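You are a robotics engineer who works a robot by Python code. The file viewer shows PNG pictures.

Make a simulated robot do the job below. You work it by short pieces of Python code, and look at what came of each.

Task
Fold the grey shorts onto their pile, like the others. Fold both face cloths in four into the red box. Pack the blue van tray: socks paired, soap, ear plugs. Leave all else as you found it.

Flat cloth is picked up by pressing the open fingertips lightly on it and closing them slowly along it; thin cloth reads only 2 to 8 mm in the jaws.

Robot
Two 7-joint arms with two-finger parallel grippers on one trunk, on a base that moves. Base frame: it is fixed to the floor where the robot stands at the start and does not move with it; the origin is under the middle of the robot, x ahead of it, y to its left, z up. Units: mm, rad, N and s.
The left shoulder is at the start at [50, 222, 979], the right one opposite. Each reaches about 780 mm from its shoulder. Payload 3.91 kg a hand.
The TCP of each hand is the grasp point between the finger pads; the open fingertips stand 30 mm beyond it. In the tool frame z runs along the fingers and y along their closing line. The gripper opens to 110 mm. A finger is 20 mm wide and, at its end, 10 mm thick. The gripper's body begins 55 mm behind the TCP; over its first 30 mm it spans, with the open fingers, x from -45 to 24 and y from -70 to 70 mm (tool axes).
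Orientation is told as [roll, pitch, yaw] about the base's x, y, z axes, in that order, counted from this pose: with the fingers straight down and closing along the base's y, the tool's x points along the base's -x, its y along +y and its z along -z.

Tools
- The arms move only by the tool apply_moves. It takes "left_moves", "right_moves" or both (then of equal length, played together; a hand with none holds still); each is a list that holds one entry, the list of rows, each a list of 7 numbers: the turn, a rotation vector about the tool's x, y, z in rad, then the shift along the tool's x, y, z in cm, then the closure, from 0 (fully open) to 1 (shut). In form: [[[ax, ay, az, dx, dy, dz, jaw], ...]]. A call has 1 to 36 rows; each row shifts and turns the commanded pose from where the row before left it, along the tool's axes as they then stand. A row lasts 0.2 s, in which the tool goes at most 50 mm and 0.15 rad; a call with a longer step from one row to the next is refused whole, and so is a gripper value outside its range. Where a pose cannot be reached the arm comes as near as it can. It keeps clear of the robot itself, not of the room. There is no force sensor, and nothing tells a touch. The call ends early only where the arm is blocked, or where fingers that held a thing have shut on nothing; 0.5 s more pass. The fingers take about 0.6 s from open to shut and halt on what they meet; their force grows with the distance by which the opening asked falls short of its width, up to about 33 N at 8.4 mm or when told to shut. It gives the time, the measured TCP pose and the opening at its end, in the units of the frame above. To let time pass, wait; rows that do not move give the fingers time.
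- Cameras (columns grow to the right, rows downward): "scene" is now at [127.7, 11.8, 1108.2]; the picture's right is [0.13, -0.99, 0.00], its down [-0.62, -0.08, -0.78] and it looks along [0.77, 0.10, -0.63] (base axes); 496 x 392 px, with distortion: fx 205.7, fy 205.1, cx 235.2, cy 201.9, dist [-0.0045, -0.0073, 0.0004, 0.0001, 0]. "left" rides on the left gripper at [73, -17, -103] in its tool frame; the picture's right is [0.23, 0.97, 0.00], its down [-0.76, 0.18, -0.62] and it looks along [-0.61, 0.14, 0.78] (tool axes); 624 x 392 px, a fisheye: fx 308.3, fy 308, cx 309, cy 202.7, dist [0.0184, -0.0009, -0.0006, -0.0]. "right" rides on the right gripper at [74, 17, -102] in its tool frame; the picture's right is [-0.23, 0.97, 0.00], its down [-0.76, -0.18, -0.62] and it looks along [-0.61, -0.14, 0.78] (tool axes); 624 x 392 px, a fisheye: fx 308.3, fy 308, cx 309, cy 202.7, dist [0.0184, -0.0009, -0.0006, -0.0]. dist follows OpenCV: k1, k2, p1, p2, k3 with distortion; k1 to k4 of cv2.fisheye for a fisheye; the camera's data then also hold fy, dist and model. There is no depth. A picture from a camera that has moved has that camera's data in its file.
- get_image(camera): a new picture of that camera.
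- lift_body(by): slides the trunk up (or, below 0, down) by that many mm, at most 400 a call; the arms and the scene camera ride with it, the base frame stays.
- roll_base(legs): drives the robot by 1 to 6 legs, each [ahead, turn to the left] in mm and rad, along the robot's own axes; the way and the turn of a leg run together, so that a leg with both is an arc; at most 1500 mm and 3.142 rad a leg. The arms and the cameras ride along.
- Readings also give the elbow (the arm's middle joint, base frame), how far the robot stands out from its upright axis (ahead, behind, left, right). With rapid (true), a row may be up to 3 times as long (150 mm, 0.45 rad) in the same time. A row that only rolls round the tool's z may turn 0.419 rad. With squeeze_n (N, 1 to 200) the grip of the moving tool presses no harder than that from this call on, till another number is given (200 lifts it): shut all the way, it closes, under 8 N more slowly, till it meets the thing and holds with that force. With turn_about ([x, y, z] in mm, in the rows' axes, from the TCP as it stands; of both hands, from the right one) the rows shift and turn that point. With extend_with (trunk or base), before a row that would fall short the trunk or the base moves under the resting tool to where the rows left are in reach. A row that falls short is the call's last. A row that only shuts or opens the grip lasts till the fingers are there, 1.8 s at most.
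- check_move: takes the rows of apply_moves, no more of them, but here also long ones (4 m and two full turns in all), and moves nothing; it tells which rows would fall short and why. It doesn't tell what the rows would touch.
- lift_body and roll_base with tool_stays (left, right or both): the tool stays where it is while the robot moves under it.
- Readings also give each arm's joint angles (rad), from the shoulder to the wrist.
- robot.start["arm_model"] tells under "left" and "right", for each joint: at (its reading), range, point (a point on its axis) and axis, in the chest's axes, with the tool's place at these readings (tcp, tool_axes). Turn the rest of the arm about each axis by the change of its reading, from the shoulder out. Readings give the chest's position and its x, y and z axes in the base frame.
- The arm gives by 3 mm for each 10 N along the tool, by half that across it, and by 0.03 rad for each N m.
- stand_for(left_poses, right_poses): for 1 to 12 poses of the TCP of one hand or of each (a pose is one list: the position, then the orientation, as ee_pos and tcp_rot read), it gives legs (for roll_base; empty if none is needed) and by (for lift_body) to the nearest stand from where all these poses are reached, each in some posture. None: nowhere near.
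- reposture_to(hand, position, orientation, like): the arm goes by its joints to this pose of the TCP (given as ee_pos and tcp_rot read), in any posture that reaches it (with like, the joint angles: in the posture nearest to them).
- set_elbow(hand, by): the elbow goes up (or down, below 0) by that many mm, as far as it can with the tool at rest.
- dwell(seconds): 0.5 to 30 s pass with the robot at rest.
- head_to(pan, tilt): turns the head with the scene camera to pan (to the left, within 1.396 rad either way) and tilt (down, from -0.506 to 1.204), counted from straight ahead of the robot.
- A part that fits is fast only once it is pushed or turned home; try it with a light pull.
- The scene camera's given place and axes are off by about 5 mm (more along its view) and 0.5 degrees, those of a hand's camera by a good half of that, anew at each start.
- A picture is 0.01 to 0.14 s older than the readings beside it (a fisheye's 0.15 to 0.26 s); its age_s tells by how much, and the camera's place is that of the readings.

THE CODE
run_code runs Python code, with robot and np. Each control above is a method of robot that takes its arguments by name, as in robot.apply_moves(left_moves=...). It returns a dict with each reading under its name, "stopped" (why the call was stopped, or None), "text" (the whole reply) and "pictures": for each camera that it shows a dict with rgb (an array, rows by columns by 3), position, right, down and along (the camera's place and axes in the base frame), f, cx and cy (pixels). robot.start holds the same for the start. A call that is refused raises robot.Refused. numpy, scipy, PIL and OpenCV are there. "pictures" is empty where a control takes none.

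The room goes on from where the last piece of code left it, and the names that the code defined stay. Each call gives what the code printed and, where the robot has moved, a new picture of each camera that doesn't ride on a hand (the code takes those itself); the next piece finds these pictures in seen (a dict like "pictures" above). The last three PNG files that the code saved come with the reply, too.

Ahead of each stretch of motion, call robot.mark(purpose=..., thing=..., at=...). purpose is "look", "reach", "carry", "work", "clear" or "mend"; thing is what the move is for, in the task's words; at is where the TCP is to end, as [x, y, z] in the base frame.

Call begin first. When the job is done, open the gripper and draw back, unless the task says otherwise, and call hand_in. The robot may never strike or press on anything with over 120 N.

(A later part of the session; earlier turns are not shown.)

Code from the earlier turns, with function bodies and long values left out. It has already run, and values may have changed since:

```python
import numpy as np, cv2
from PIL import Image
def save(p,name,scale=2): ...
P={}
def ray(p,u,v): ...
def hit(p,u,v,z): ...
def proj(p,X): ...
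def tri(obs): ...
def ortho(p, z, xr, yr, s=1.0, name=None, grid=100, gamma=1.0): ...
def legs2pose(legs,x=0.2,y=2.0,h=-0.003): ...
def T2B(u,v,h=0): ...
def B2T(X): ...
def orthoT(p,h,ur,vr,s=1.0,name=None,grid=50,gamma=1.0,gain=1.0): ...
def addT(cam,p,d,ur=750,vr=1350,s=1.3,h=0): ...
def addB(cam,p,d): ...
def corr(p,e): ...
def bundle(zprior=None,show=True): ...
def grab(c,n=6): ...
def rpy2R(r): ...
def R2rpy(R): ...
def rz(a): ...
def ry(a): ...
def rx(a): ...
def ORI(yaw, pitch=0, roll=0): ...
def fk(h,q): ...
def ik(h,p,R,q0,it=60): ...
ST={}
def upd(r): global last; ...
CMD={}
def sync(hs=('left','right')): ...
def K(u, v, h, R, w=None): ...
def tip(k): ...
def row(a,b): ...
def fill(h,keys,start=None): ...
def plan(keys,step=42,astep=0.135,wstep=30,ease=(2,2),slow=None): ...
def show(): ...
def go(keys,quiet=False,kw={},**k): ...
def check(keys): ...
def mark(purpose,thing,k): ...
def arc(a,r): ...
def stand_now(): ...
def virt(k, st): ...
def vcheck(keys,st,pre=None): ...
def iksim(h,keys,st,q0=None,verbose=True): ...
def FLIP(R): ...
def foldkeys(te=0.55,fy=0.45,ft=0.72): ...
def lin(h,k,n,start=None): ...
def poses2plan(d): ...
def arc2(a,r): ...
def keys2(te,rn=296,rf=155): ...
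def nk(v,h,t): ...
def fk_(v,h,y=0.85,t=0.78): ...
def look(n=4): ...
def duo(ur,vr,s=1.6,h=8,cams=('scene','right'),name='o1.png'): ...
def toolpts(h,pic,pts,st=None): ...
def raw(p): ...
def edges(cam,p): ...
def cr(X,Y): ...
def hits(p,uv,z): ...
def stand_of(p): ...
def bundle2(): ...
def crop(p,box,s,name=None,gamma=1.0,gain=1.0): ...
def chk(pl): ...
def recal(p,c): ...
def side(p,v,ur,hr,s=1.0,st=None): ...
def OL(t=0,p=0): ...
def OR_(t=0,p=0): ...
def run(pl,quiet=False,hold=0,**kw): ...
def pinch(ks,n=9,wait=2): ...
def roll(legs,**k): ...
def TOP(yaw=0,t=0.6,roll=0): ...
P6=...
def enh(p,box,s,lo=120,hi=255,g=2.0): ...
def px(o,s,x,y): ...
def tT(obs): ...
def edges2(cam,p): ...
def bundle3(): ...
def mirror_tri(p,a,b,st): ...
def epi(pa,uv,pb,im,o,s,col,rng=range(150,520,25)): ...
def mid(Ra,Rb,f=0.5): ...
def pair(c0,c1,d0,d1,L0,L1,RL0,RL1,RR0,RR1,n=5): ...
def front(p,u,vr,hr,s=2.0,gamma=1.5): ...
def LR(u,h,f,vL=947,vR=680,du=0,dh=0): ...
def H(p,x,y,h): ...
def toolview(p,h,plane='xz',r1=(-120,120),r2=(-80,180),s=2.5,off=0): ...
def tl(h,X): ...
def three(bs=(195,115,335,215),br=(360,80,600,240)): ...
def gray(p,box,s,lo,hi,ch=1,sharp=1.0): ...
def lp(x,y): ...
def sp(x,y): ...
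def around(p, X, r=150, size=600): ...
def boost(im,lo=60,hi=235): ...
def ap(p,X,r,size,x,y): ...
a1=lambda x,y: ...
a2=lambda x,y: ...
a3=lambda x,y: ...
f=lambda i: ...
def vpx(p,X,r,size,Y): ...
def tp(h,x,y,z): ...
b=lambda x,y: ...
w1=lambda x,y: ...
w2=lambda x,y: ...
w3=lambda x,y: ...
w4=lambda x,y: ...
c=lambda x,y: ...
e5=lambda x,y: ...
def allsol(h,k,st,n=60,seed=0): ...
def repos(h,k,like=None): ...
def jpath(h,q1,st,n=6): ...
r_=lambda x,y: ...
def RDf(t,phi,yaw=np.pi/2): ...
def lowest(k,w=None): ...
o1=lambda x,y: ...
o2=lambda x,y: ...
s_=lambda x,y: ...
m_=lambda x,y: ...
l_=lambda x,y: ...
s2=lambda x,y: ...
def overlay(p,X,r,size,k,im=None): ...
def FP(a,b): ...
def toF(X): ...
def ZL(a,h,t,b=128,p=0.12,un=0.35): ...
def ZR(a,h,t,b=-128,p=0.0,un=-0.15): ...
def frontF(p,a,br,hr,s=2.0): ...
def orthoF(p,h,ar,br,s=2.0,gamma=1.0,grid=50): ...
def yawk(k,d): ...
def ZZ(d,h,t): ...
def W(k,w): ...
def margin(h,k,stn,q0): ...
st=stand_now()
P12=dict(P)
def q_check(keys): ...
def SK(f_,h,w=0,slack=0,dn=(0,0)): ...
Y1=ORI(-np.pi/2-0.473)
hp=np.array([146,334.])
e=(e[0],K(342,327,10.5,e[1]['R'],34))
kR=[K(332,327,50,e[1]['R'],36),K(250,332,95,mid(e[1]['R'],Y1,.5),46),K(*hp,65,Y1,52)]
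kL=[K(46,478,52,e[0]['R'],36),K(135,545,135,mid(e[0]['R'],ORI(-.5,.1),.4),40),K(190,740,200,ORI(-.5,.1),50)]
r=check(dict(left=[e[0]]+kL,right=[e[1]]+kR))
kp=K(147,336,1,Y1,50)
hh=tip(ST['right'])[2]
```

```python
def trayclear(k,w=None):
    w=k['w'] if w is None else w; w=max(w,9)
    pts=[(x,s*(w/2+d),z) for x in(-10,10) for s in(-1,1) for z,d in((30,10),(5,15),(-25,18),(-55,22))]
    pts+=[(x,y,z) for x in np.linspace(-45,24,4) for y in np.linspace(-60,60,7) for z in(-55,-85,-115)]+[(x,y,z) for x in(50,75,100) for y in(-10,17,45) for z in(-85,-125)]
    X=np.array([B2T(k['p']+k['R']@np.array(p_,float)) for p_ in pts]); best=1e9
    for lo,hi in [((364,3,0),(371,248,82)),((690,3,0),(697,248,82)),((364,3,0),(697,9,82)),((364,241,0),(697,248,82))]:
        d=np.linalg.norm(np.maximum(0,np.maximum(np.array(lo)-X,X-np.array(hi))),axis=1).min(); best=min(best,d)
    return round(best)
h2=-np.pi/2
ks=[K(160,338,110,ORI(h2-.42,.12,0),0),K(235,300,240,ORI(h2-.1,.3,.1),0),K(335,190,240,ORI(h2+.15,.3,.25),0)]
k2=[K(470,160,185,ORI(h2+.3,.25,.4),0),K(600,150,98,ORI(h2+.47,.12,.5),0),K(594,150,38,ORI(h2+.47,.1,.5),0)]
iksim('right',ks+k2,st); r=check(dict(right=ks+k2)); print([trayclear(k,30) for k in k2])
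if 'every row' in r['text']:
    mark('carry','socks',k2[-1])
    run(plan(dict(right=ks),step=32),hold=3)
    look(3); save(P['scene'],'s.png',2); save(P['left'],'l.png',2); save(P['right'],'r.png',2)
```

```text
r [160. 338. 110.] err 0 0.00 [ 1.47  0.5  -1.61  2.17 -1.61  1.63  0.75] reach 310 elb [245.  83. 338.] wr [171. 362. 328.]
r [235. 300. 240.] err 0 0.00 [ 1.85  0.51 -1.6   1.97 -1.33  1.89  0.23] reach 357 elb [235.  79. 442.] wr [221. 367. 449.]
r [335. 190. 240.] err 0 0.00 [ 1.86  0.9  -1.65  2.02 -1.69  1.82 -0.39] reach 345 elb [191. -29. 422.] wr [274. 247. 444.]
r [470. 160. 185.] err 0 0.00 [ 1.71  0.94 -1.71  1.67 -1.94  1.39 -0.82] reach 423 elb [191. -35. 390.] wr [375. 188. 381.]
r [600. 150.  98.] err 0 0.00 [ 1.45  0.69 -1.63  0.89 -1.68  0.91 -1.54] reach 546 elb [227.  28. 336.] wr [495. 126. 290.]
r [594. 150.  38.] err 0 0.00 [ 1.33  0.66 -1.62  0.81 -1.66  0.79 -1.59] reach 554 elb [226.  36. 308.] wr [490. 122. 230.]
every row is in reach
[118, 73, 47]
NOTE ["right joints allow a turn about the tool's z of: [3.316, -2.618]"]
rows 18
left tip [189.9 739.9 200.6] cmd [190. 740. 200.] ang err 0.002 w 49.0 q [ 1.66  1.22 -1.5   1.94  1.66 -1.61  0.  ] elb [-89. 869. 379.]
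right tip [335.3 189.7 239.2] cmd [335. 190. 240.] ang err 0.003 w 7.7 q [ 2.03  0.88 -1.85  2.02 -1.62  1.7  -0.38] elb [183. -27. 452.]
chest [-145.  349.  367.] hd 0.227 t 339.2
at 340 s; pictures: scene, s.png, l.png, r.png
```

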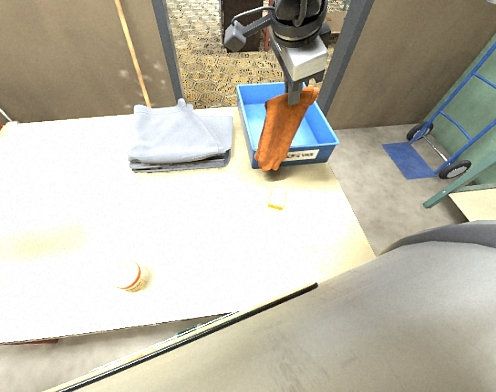

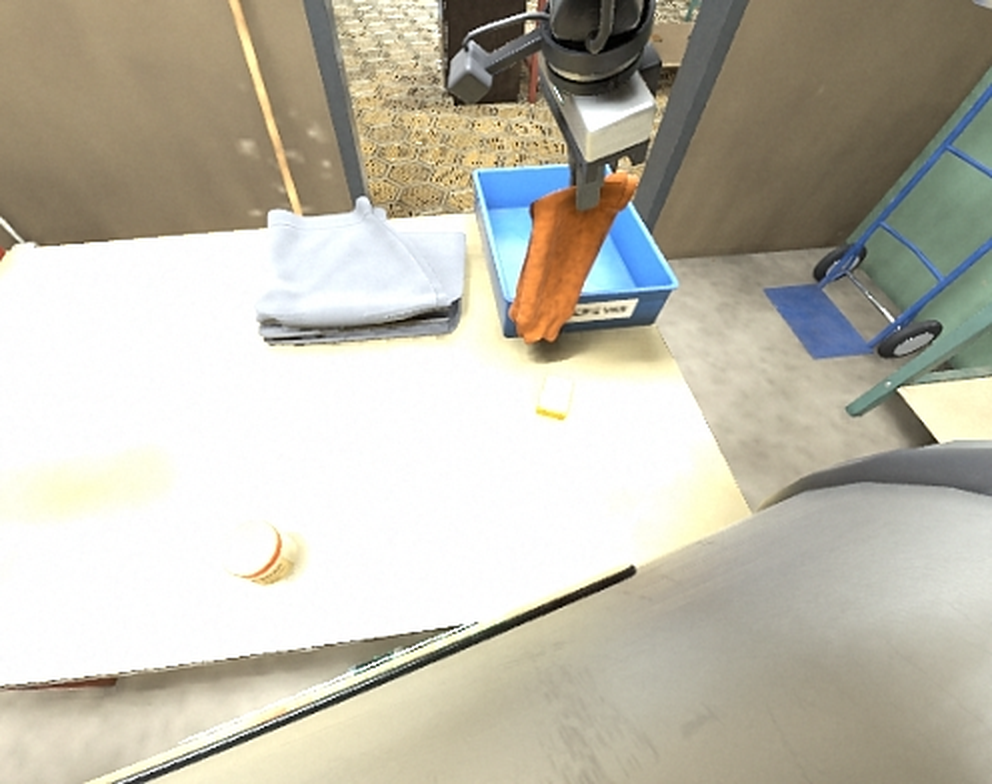

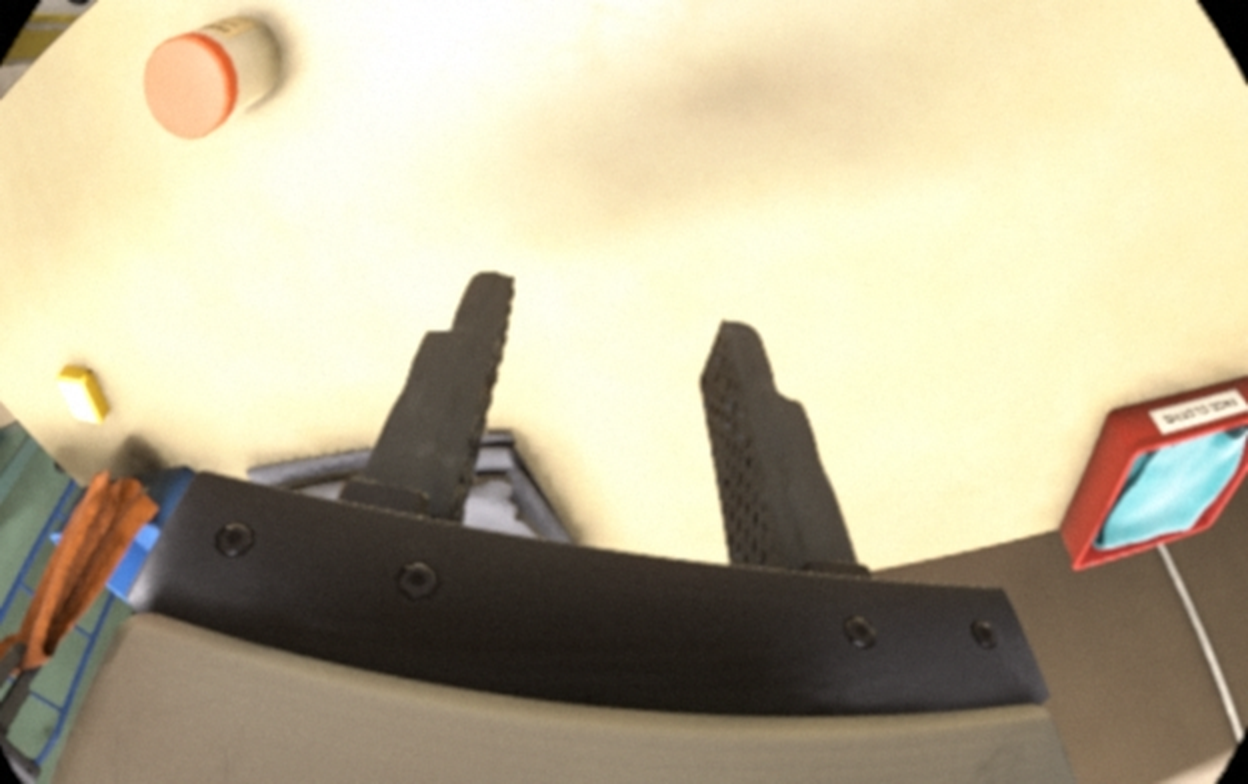

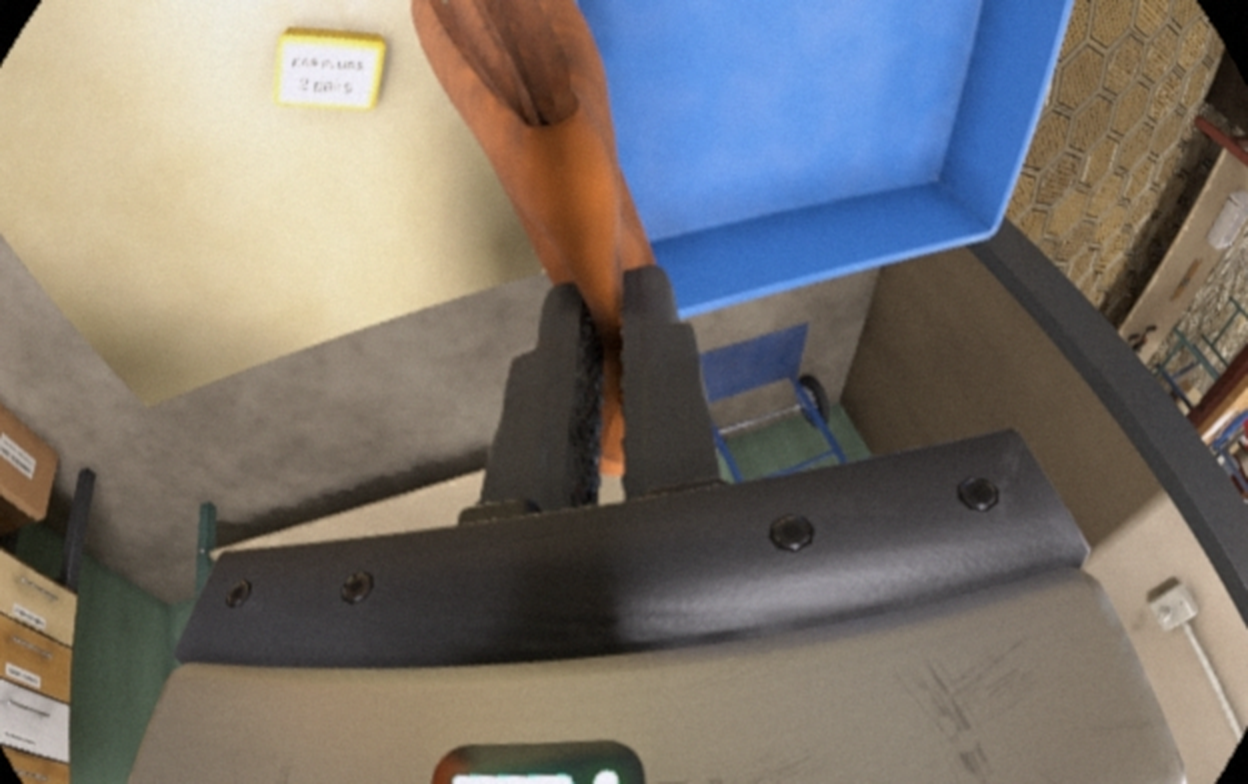

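```python
k2=[K(385,158,228,ORI(h2+.22,.3,.3),0),K(480,155,180,ORI(h2+.33,.25,.4),0),K(604,162,100,ORI(h2+.47,.12,.5),0)]
r=check(dict(right=k2))
run(plan(dict(right=k2),step=28),hold=3)
look(4)
Image.fromarray(np.hstack([orthoT(P[c],8,(340,720),(-20,300),2,gamma=1.2) for c in ('scene','right')])).save('o1.png'); save(P['right'],'r.png',2)
```

```text
every row is in reach
NOTE ["right joints allow a turn about the tool's z of: [4.538, -1.396]"]
rows 17
left tip [190.  739.9 200.5] cmd [190. 740. 200.] ang err 0.002 w 49.0 q [ 1.66  1.22 -1.5   1.94  1.66 -1.6   0.  ] elb [-89. 869. 379.]
right tip [604.  162.2  99.4] cmd [604. 162. 100.] ang err 0.004 w 7.7 q [ 1.51  0.65 -1.76  0.85 -1.59  0.86 -1.53] elb [233.  40. 347.]
chest [-145.  349.  367.] hd 0.227 t 343.2
at 343 s; pictures: scene, o1.png, r.png
```

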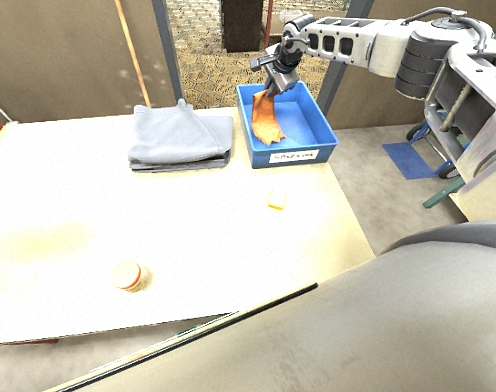

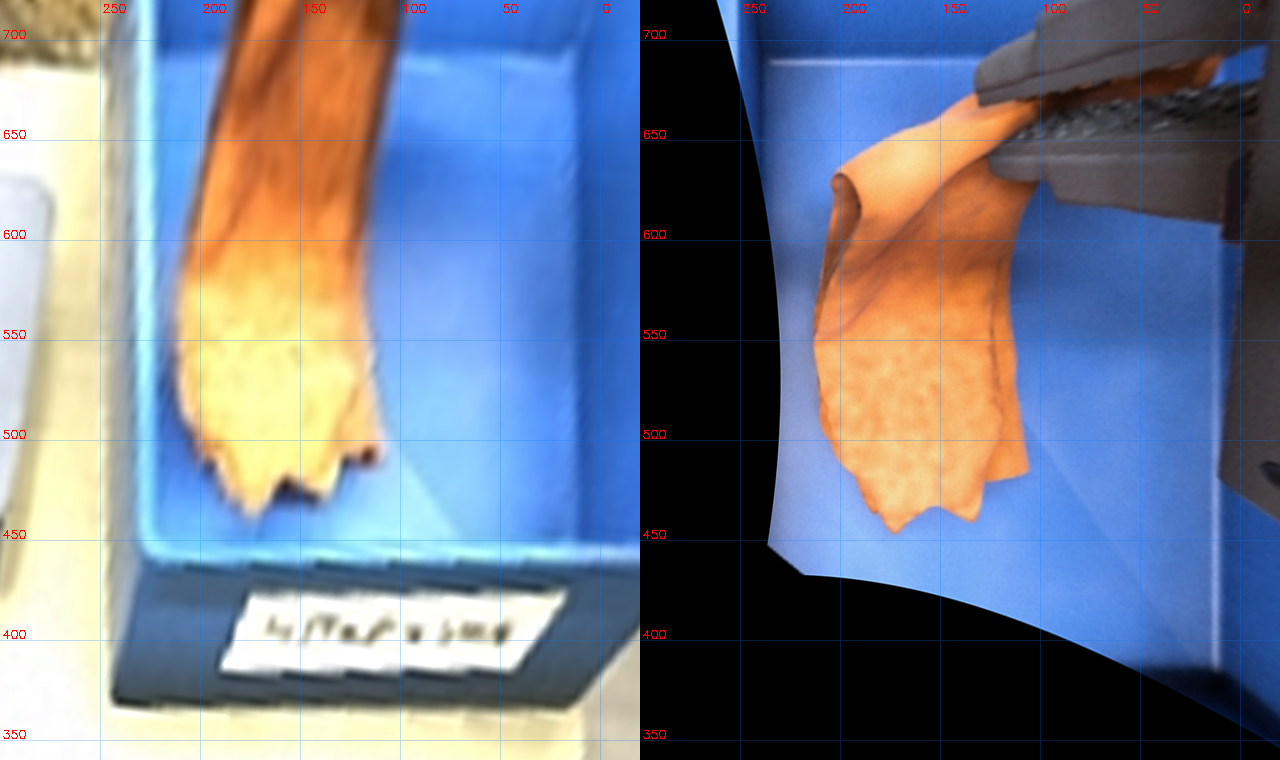

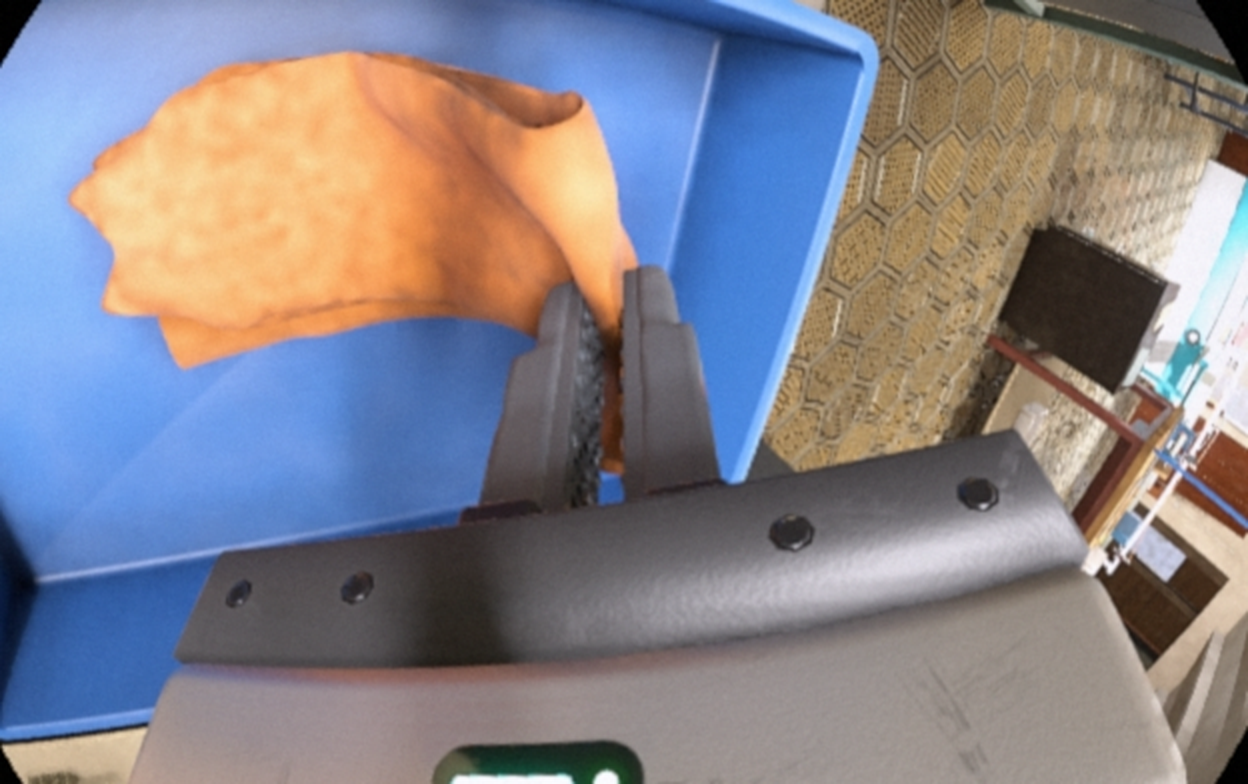

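```python
Rf2=ORI(h2+.45,.22,.68)
k2=[K(622,163,62,ORI(h2+.46,.18,.62),0),K(632,163,30,Rf2,0)]
k3=[K(633,163,33,Rf2,30),K(606,160,72,Rf2,34),K(545,160,150,ORI(h2+.3,.1,.4),50)]
iksim('right',k2+k3,st); r=check(dict(right=k2+k3)); print([trayclear(k,30) for k in k2+k3])
if 'every row' in r['text']:
    run(plan(dict(right=k2),step=20),quiet=True)
    mark('clear','socks',k3[-1])
    run(plan(dict(right=k3),slow=[3,1.5,1]),hold=2)
    look(4)
    Image.fromarray(np.hstack([orthoT(P[c],8,(340,720),(-20,300),2,gamma=1.2) for c in ('scene','right')])).save('o1.png'); save(P['right'],'r.png',2)
```

```text
r [622. 163.  62.] err 0 0.00 [ 1.42  0.62 -1.8   0.82 -1.71  0.65 -1.39] reach 553 elb [233.  47. 325.] wr [492. 142. 238.]
r [632. 163.  30.] err 0 0.00 [ 1.35  0.56 -1.83  0.73 -1.78  0.52 -1.29] reach 562 elb [235.  64. 304.] wr [489. 148. 197.]
r [633. 163.  33.] err 0 0.00 [ 1.35  0.56 -1.83  0.73 -1.78  0.53 -1.3 ] reach 562 elb [235.  64. 305.] wr [491. 148. 200.]
r [606. 160.  72.] err 0 0.00 [ 1.49  0.72 -1.9   1.06 -1.95  0.61 -1.05] reach 525 elb [224.  19. 340.] wr [464. 145. 239.]
r [545. 160. 150.] err 0 0.00 [ 1.7   0.78 -1.86  1.22 -1.67  1.09 -1.14] reach 503 elb [216.   2. 391.] wr [457. 156. 352.]
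every row is in reach
[46, 12, 15, 54, 97]
NOTE ["right joints allow a turn about the tool's z of: [4.363, -1.571]"]
NOTE ["right joints allow a turn about the tool's z of: [4.189, -1.745]"]
rows 12
left tip [190.  739.9 200.5] cmd [190. 740. 200.] ang err 0.002 w 49.0 q [ 1.66  1.22 -1.5   1.94  1.66 -1.61  0.  ] elb [-89. 869. 379.]
right tip [545.2 160.5 149.6] cmd [545. 160. 150.] ang err 0.003 w 51.2 q [ 1.71  0.78 -1.87  1.21 -1.66  1.08 -1.14] elb [216.   3. 391.]
chest [-145.  349.  366.] hd 0.227 t 348.1
at 348 s; pictures: scene, o1.png, r.png
```

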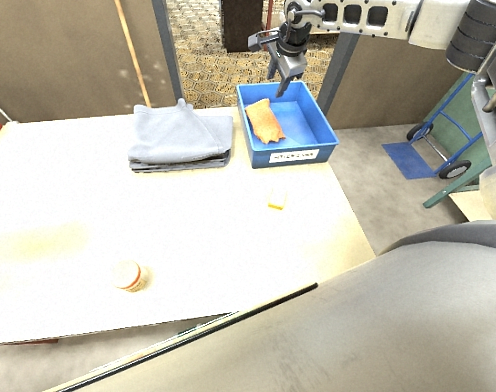

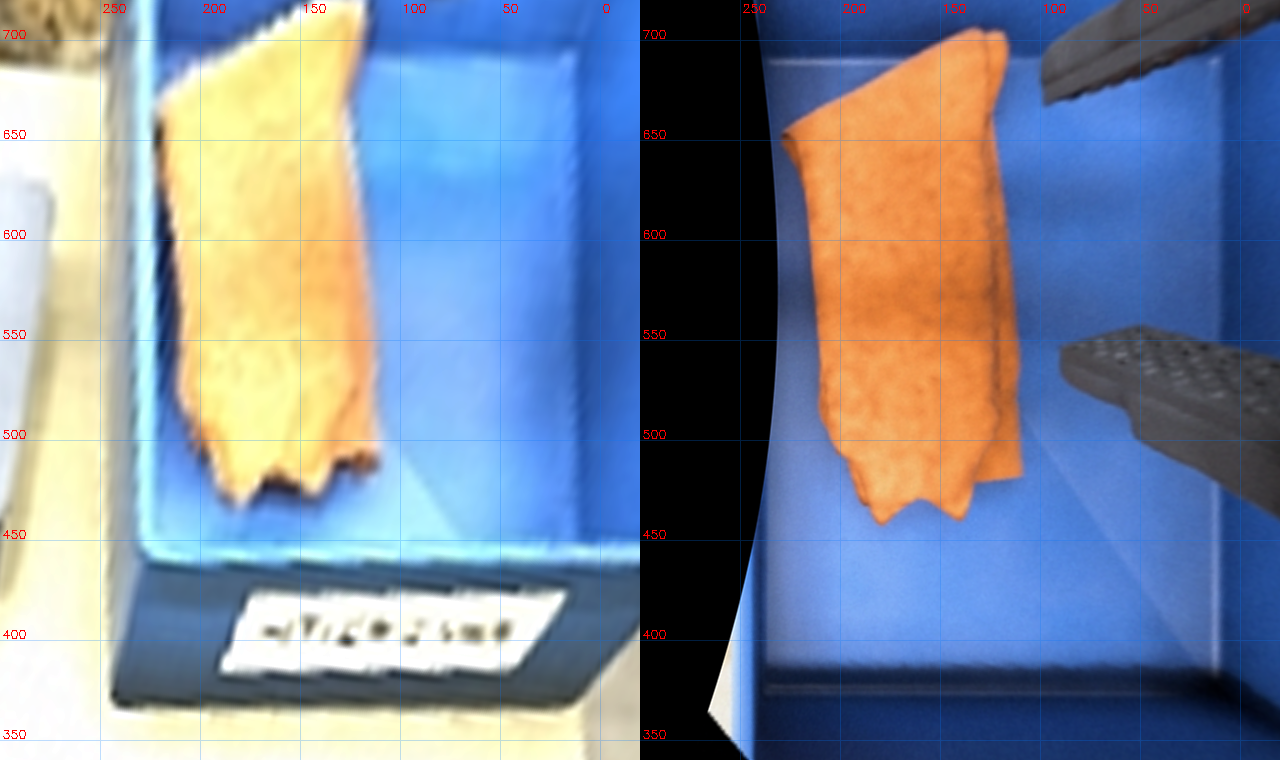

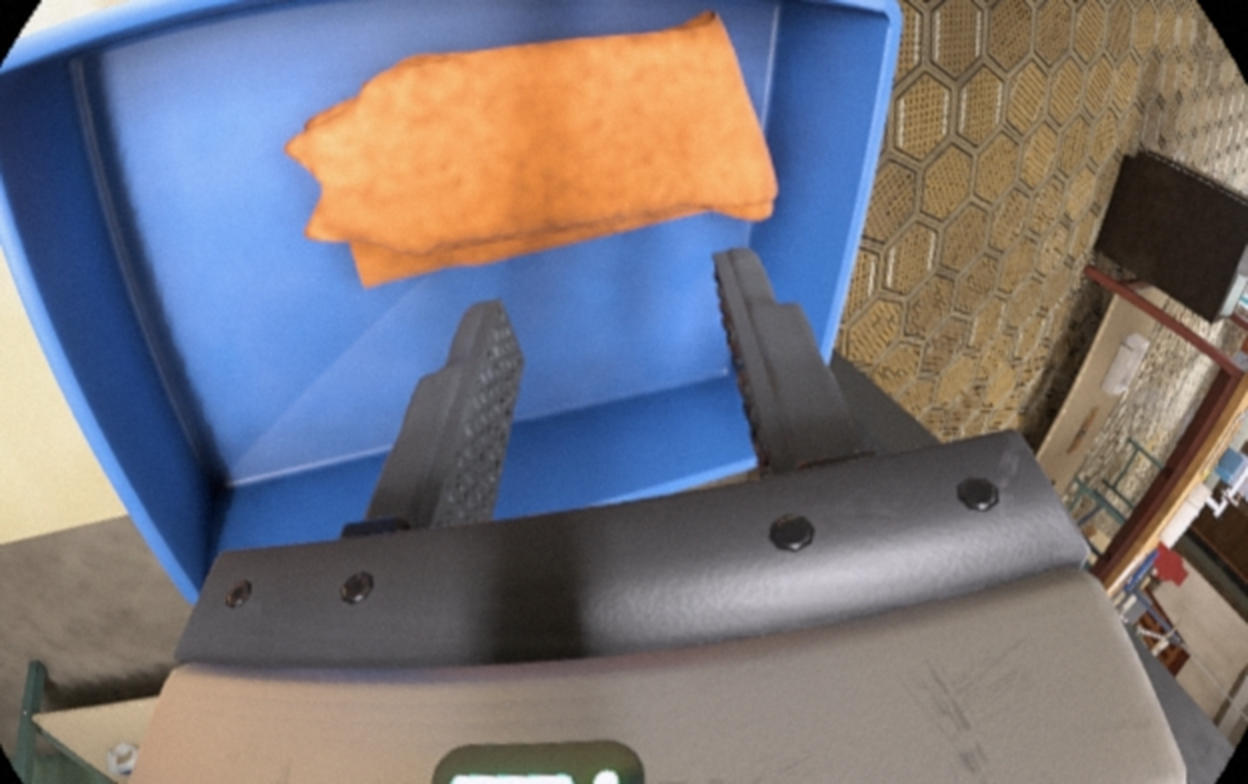

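```python
ps=grab('scene',8); pl_=P['left']
Image.fromarray(np.hstack([orthoT(p_,h,(40,130),(500,590),4.5,grid=10,gamma=2.0) for h in (54,60) for p_ in (ps,pl_)])).save('o1.png')
RJ=OL(0,-0.15)
ks=[K(380,270,170,mid(CMD['right']['R'],RJ,.5),65),K(150,490,135,RJ,76),K(85,540,90,RJ,76),K(85,549,22,RJ,76)]
k2=[K(100,535,75,RJ,50),K(260,300,135,RJ,50),K(420,80,128,RJ,50),K(432,64,70,RJ,50),K(432,64,27,RJ,50)]
iksim('right',ks+k2,st); r=check(dict(right=ks+k2)); print([trayclear(k,72) for k in k2])
```

```text
r [380. 270. 170.] err 0 0.00 [ 1.83  0.8  -1.84  1.79 -1.58  1.31 -0.5 ] reach 398 elb [209.  -3. 417.] wr [336. 255. 385.]
r [150. 490. 135.] err 0 0.00 [ 1.72  0.13 -1.75  1.91 -1.55  1.24  0.43] reach 370 elb [246. 191. 408.] wr [150. 457. 353.]
r [ 85. 540.  90.] err 0 0.00 [ 1.64 -0.13 -1.82  1.82 -1.66  1.19  0.63] reach 391 elb [226. 266. 382.] wr [ 85. 507. 308.]
r [ 85. 549.  22.] err 0 0.00 [ 1.51 -0.19 -1.95  1.71 -1.78  1.09  0.63] reach 415 elb [218. 282. 343.] wr [ 85. 516. 240.]
r [100. 535.  75.] err 0 0.00 [ 1.62 -0.1  -1.85  1.81 -1.68  1.15  0.59] reach 394 elb [230. 258. 376.] wr [100. 502. 293.]
r [260. 300. 135.] err 0 0.00 [ 1.81  0.83 -1.9   2.08 -1.48  1.21 -0.13] reach 330 elb [206. -10. 411.] wr [260. 267. 353.]
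r [420.  80. 128.] err 0 0.00 [ 1.76  1.09 -1.92  1.39 -1.32  1.34 -1.1 ] reach 476 elb [160. -71. 389.] wr [420.  47. 346.]
r [432.  64.  70.] err 0 0.00 [ 1.63  1.05 -1.94  1.26 -1.29  1.22 -1.21] reach 497 elb [171. -61. 369.] wr [432.  31. 288.]
r [432.  64.  27.] err 0 0.00 [ 1.53  1.01 -1.95  1.2  -1.28  1.12 -1.24] reach 506 elb [178. -53. 352.] wr [432.  31. 245.]
every row is in reach
[315, 88, 45, 15, 7]
at 348 s; pictures: scene, o1.png
```

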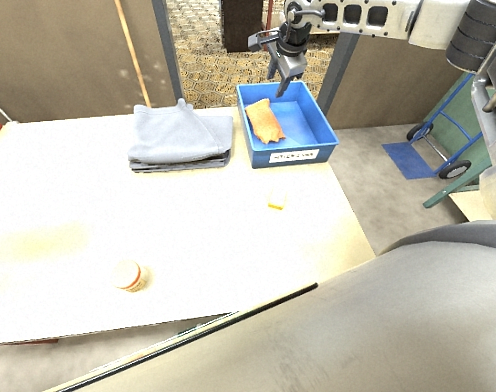

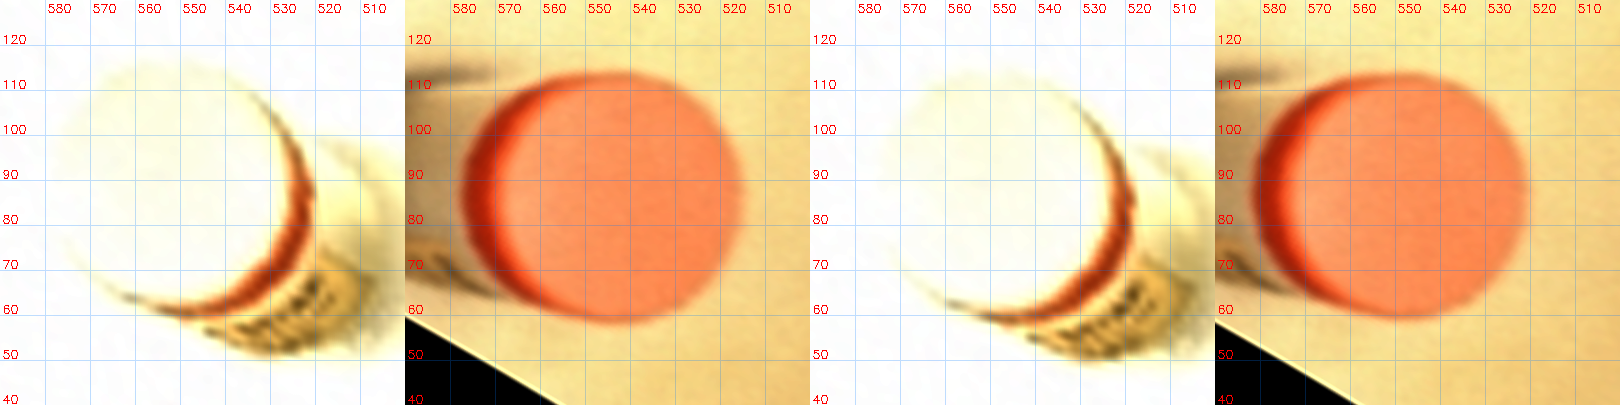

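```python
kg=K(87,551,26,RJ,78)
ks=[K(380,280,170,mid(CMD['right']['R'],RJ,.5),65),K(150,490,130,RJ,78),K(88,541,88,RJ,78),kg]
r=check(dict(right=ks))
mark('reach','soap',kg)
run(plan(dict(right=ks),slow=[1,1,1.1,1.6]),hold=1)
pr=grab('right',3); save(pr,'r.png',2)
```

```text
every row is in reach
NOTE ["right joints allow a turn about the tool's z of: [2.443, -3.491]"]
rows 20
left tip [189.9 739.9 200.5] cmd [190. 740. 200.] ang err 0.002 w 49.0 q [ 1.66  1.22 -1.5   1.94  1.66 -1.61  0.  ] elb [-89. 869. 379.]
right tip [ 86.2 550.3  26.1] cmd [ 87. 551.  26.] ang err 0.005 w 76.2 q [ 1.53 -0.19 -1.95  1.7  -1.75  1.09  0.61] elb [218. 282. 347.]
chest [-145.  349.  366.] hd 0.227 t 352.4
at 352 s; pictures: scene, r.png
```

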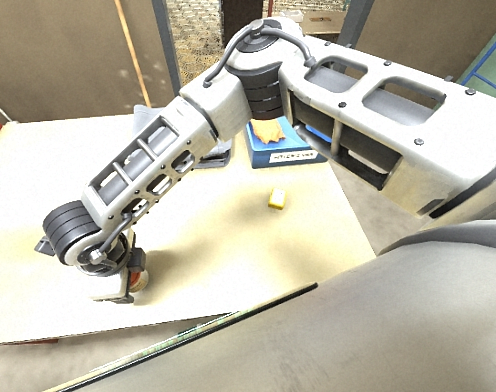

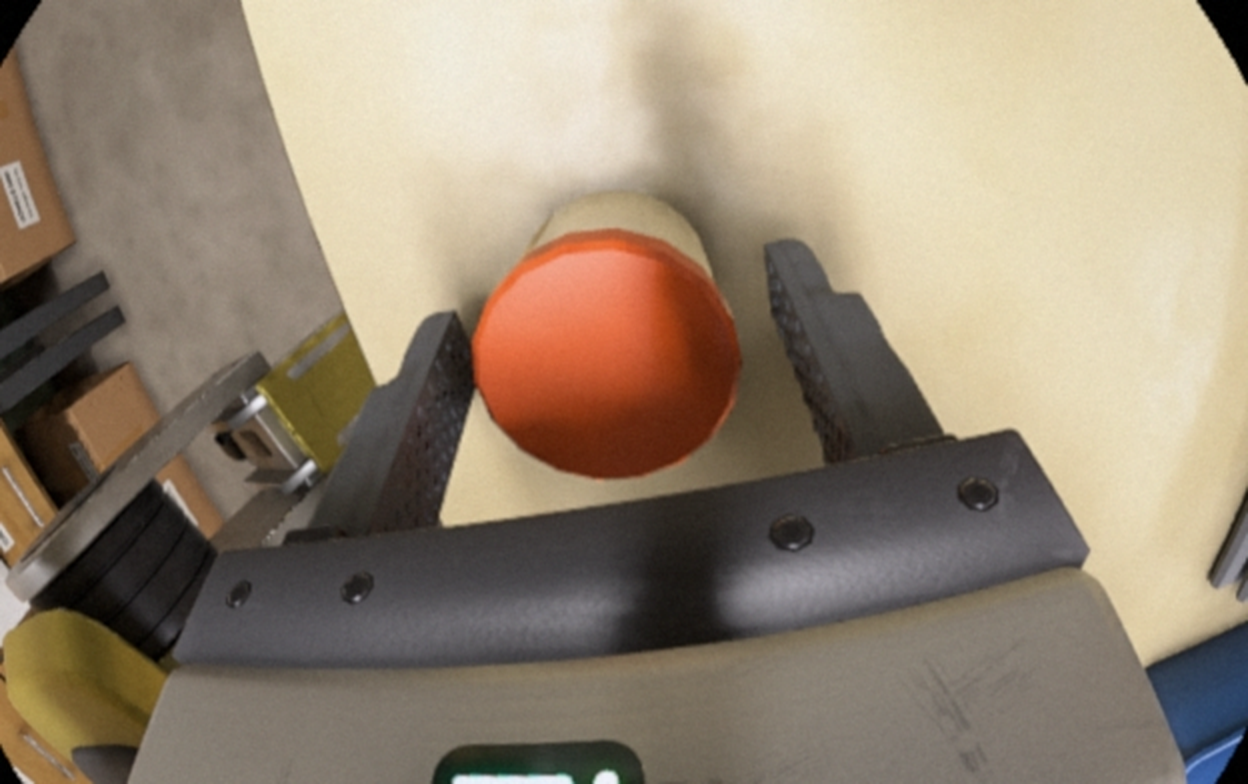

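```python
r=robot.apply_moves(right_moves=[[[0,0,0,0,0,0,1.0]]],squeeze_n=18); upd(r); CMD['right']['w']=0; show()
if 48<ST['right']['w']<58:
    k2=[K(105,535,75,RJ,0),K(260,310,135,RJ,0),K(425,85,132,RJ,0),K(442,64,85,RJ,0),K(442,64,38,RJ,0)]
    r=check(dict(right=k2)); print([trayclear(k,72) for k in k2])
    mark('carry','soap',K(442,64,31,RJ))
    run(plan(dict(right=k2),slow=[1.3,1,1,1.3,1.6]),hold=2)
    look(4); save(P['right'],'r.png',2)
```

```text
left tip [189.9 739.9 200.6] cmd [190. 740. 200.] ang err 0.002 w 49.0 q [ 1.66  1.22 -1.5   1.94  1.66 -1.61  0.  ] elb [-89. 869. 379.]
right tip [ 86.8 550.1  26.1] cmd [ 87. 551.  26.] ang err 0.005 w 54.1 q [ 1.53 -0.19 -1.95  1.7  -1.75  1.09  0.61] elb [218. 282. 347.]
chest [-145.  349.  366.] hd 0.227 t 353.8
every row is in reach
[312, 93, 49, 25, 19]
NOTE ["right joints allow a turn about the tool's z of: [4.363, -1.745]"]
rows 23
left tip [190.1 739.9 200.5] cmd [190. 740. 200.] ang err 0.002 w 49.0 q [ 1.66  1.22 -1.5   1.94  1.66 -1.61  0.  ] elb [-89. 869. 379.]
right tip [442.9  63.6  37.6] cmd [442.  64.  38.] ang err 0.005 w 54.1 q [ 1.52  0.99 -1.89  1.14 -1.29  1.18 -1.26] elb [182. -47. 350.]
chest [-145.  349.  366.] hd 0.227 t 358.5
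at 359 s; pictures: scene, r.png
```

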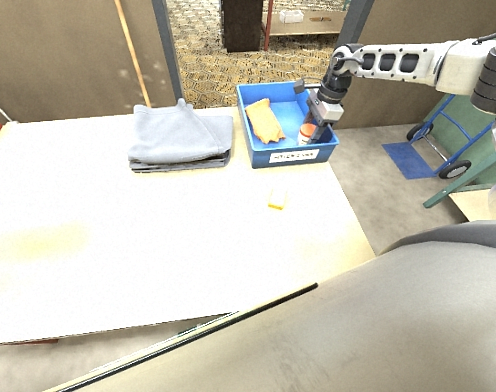

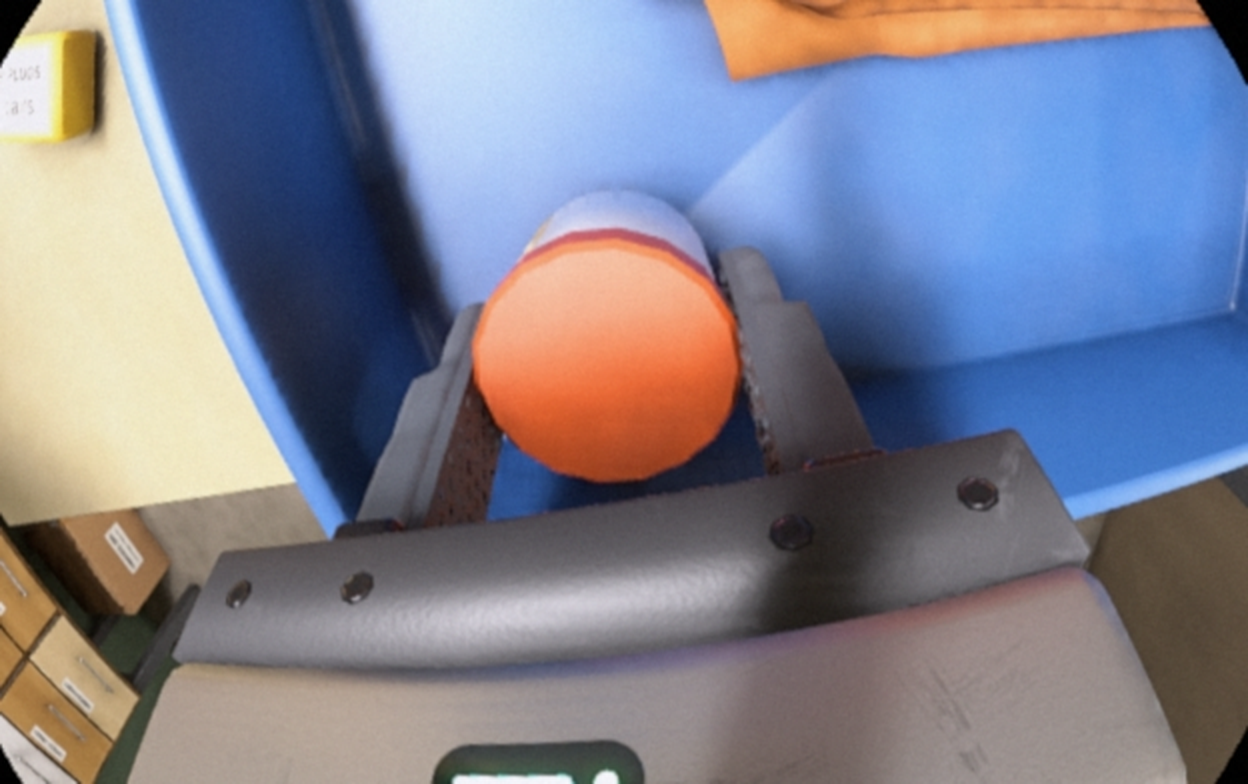

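```python
run(plan(dict(right=[K(442,64,28.5,RJ,0)]),step=5),hold=2)
ps=grab('scene',8)
Image.fromarray(np.vstack([np.hstack([orthoT(p_,h,(205,305),(140,240),4.5,grid=10,gamma=g_) for p_,g_ in ((ps,4),(P6['scene'],3),(P['right'],1),(P12['right'],1))]) for h in (14,20)])).save('o1.png')
```

```text
NOTE ["right joints allow a turn about the tool's z of: [4.363, -1.745]"]
rows 6
left tip [189.8 740.  200.5] cmd [190. 740. 200.] ang err 0.002 w 49.0 q [ 1.66  1.22 -1.5   1.94  1.66 -1.61  0.  ] elb [-89. 869. 379.]
right tip [443.1  64.4  29.9] cmd [442.   64.   28.5] ang err 0.004 w 54.1 q [ 1.5   0.98 -1.89  1.13 -1.29  1.16 -1.27] elb [183. -46. 346.]
chest [-145.  349.  366.] hd 0.227 t 359.8
at 360 s; pictures: scene, o1.png
```

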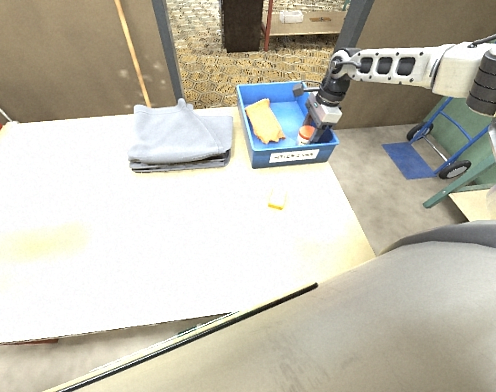

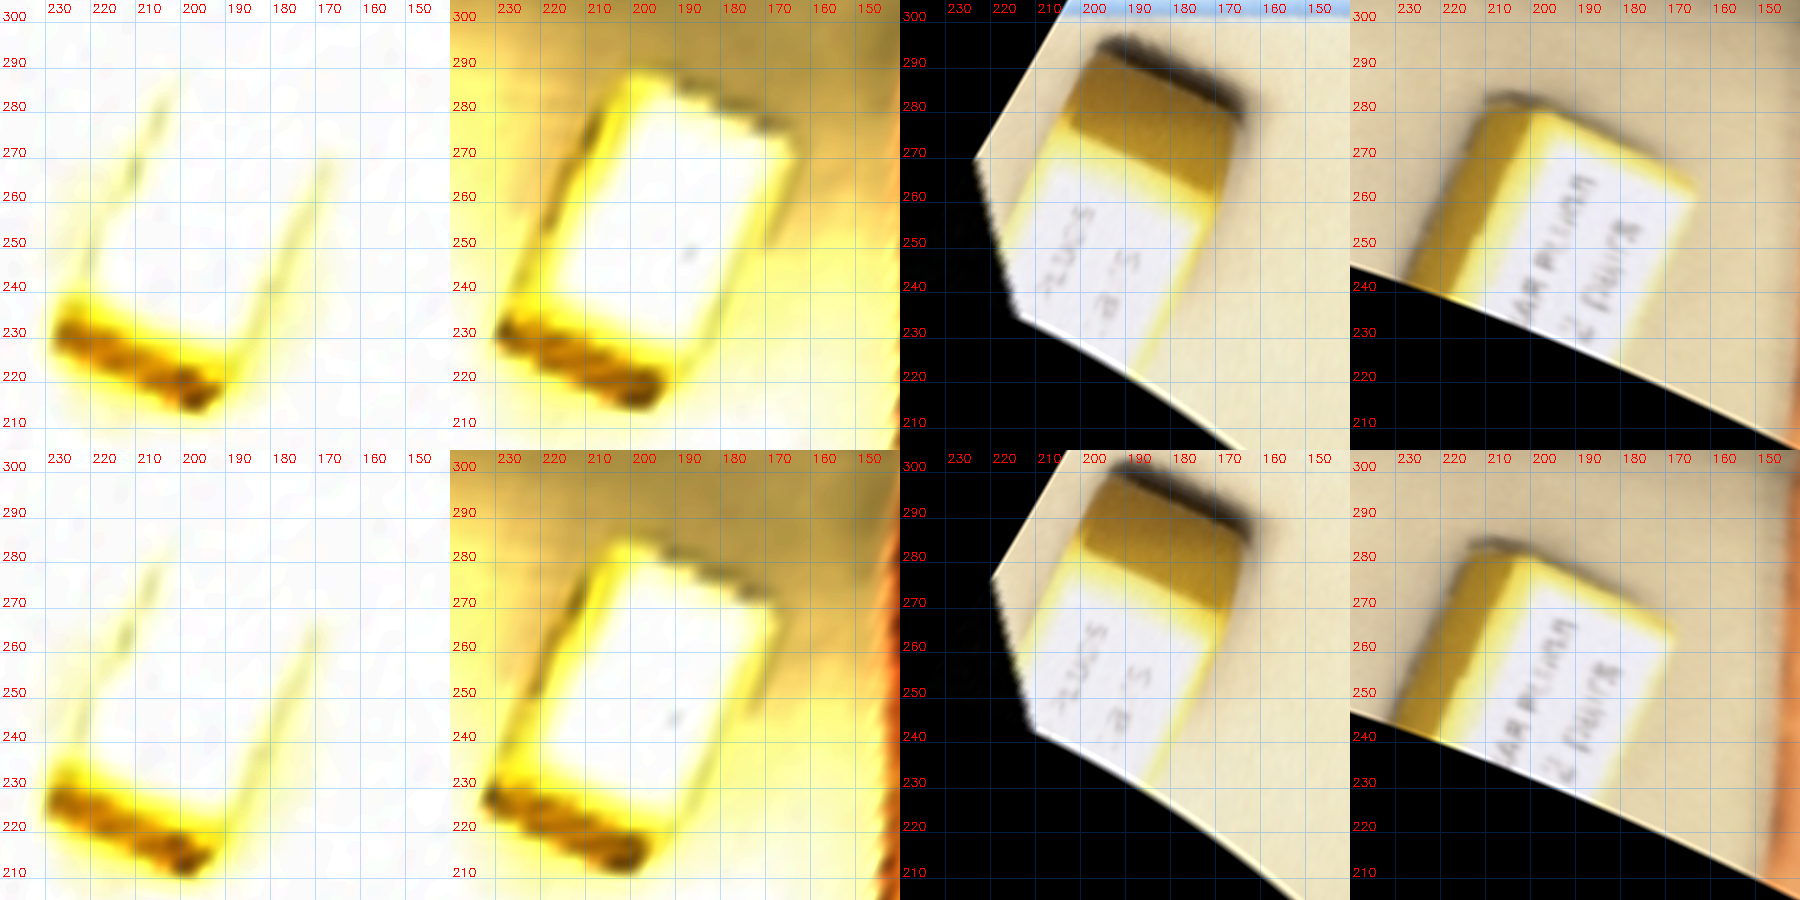

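```python
RP2=ORI(-0.42); kg=K(252,196,5,RP2,62)
ks=[K(441,60,75,RJ,74),K(425,70,115,RJ,72),K(330,150,122,mid(RJ,RP2,.65),66),K(253,196,60,RP2,62),kg]
iksim('right',ks,st); r=check(dict(right=ks)); print([trayclear(k) for k in ks])
pl=plan(dict(right=[K(442,64,30,RJ,74)]),wstep=30)
if 'every row' in r['text']:
    mark('clear','soap',ks[1])
    CMD['right']['w']=54
    run(poses2plan(dict(right=[K(442,64,29.5,RJ,74)])),quiet=True)
    mark('reach','ear plugs',kg)
    pl=plan(dict(right=ks),slow=[1.4,1,1,1,1.6]); print(min(trayclear(k) for k in pl['right'][1]))
    run(pl,hold=1)
    pr=grab('right',3); save(pr,'r.png',2)
```

```text
r [441.  60.  75.] err 0 0.00 [ 1.6   1.03 -1.88  1.2  -1.3   1.26 -1.23] reach 506 elb [175. -57. 365.] wr [441.  27. 293.]
r [425.  70. 115.] err 0 0.00 [ 1.7   1.09 -1.87  1.34 -1.33  1.33 -1.14] reach 484 elb [161. -70. 380.] wr [425.  37. 333.]
r [330. 150. 122.] err 0 0.00 [ 1.76  1.13 -1.89  1.86 -1.49  1.38 -1.39] reach 381 elb [151. -79. 387.] wr [334. 139. 342.]
r [253. 196.  60.] err 0 0.00 [ 1.65  1.06 -1.98  2.14 -1.73  1.26 -1.39] reach 315 elb [168. -64. 371.] wr [253. 196. 280.]
r [252. 196.   5.] err 0 0.00 [ 1.53  1.01 -2.04  2.07 -1.85  1.14 -1.37] reach 334 elb [177. -53. 350.] wr [252. 196. 225.]
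every row is in reach
[23, 33, 40, 78, 47]
NOTE ["right joints allow a turn about the tool's z of: [4.363, -1.745]"]
18
NOTE ["right joints allow a turn about the tool's z of: [4.363, -1.571]"]
rows 17
left tip [189.9 739.9 200.5] cmd [190. 740. 200.] ang err 0.002 w 49.0 q [ 1.66  1.22 -1.5   1.94  1.66 -1.61  0.  ] elb [-89. 869. 378.]
right tip [252.  195.5   5.5] cmd [252. 196.   5.] ang err 0.008 w 62.1 q [ 1.55  1.   -2.07  2.06 -1.83  1.14 -1.37] elb [179. -51. 353.]
chest [-145.  349.  366.] hd 0.227 t 364.1
at 364 s; pictures: scene, r.png
```

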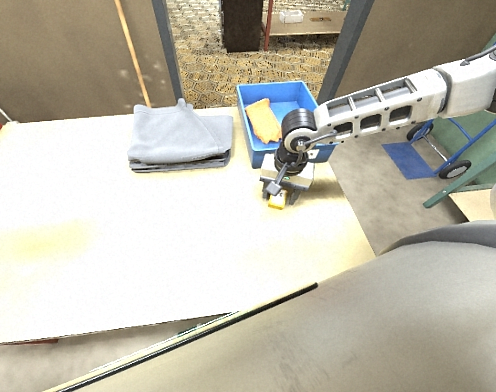

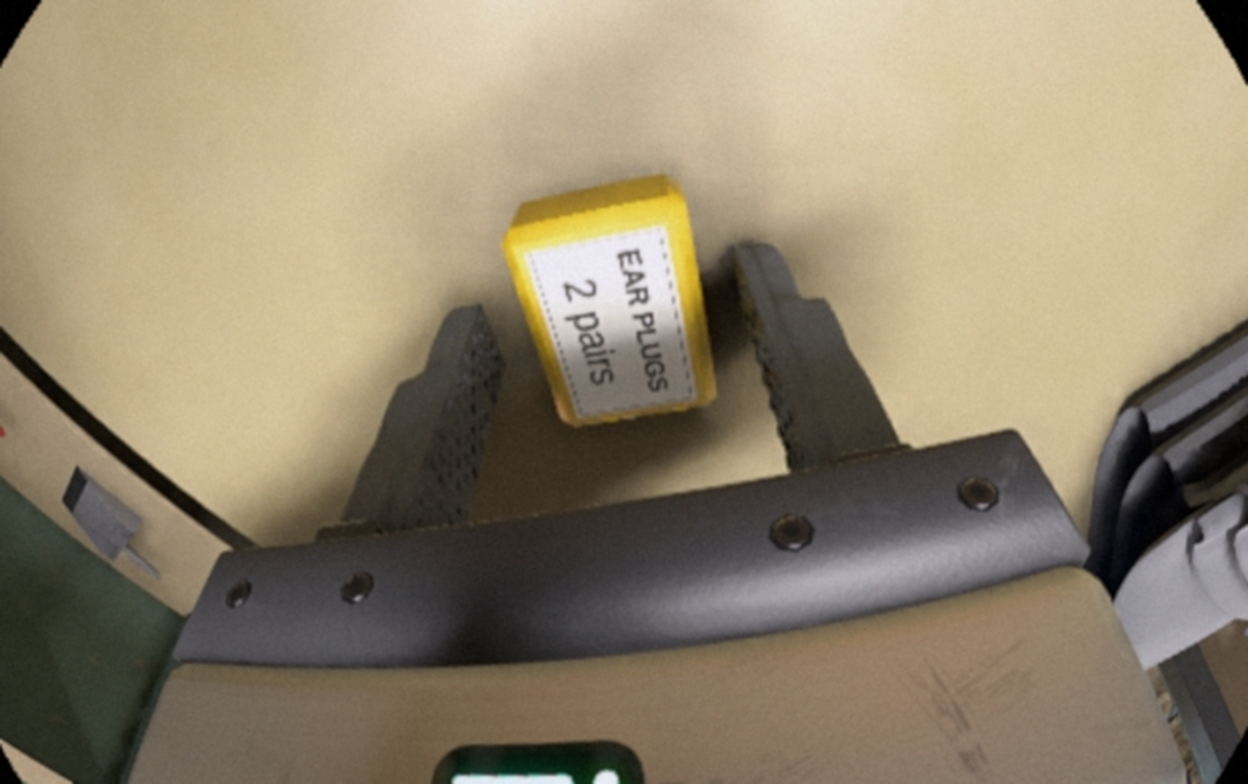

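```python
r=robot.apply_moves(right_moves=[[[0,0,0,0,0,0,1.0]]],squeeze_n=10); upd(r); CMD['right']['w']=0; show()
if 34<ST['right']['w']<44:
    RQ=ORI(0)
    k2=[K(268,193,70,mid(RP2,RQ,.2),0),K(335,180,118,mid(RP2,RQ,.6),0),K(402,169,112,RQ,0),K(417,166,65,RQ,0),K(417,166,20,RQ,0),K(417,166,8.3,RQ,0)]
    r=check(dict(right=k2)); pl=plan(dict(right=k2),slow=[1.2,1,1,1.2,1.4,4]); print([trayclear(k,58) for k in pl['right'][1]])
    if 'every row' in r['text']:
        mark('carry','ear plugs',k2[-1])
        run(pl,hold=2)
        pr=grab('right',3); save(pr,'r.png',2)
```

```text
left tip [190.  739.9 200.5] cmd [190. 740. 200.] ang err 0.002 w 49.0 q [ 1.66  1.22 -1.5   1.94  1.66 -1.61  0.  ] elb [-89. 869. 378.]
right tip [252.  195.4   5.3] cmd [252. 196.   5.] ang err 0.008 w 39.4 q [ 1.55  1.   -2.07  2.06 -1.83  1.14 -1.37] elb [179. -51. 353.]
chest [-145.  349.  366.] hd 0.227 t 366.1
every row is in reach
[51, 63, 73, 52, 39, 34, 37, 35, 31, 27, 20, 19]
NOTE ["right joints allow a turn about the tool's z of: [5.411, -0.524]"]
rows 14
left tip [189.9 740.  200.5] cmd [190. 740. 200.] ang err 0.002 w 49.0 q [ 1.66  1.22 -1.5   1.94  1.66 -1.6   0.  ] elb [-89. 869. 379.]
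right tip [418.  166.    9.3] cmd [417.  166.    8.3] ang err 0.004 w 39.4 q [ 1.51  0.79 -1.95  1.33 -1.51  1.15 -2.38] elb [214.  -1. 345.]
chest [-145.  349.  367.] hd 0.227 t 369.0
at 369 s; pictures: scene, r.png
```

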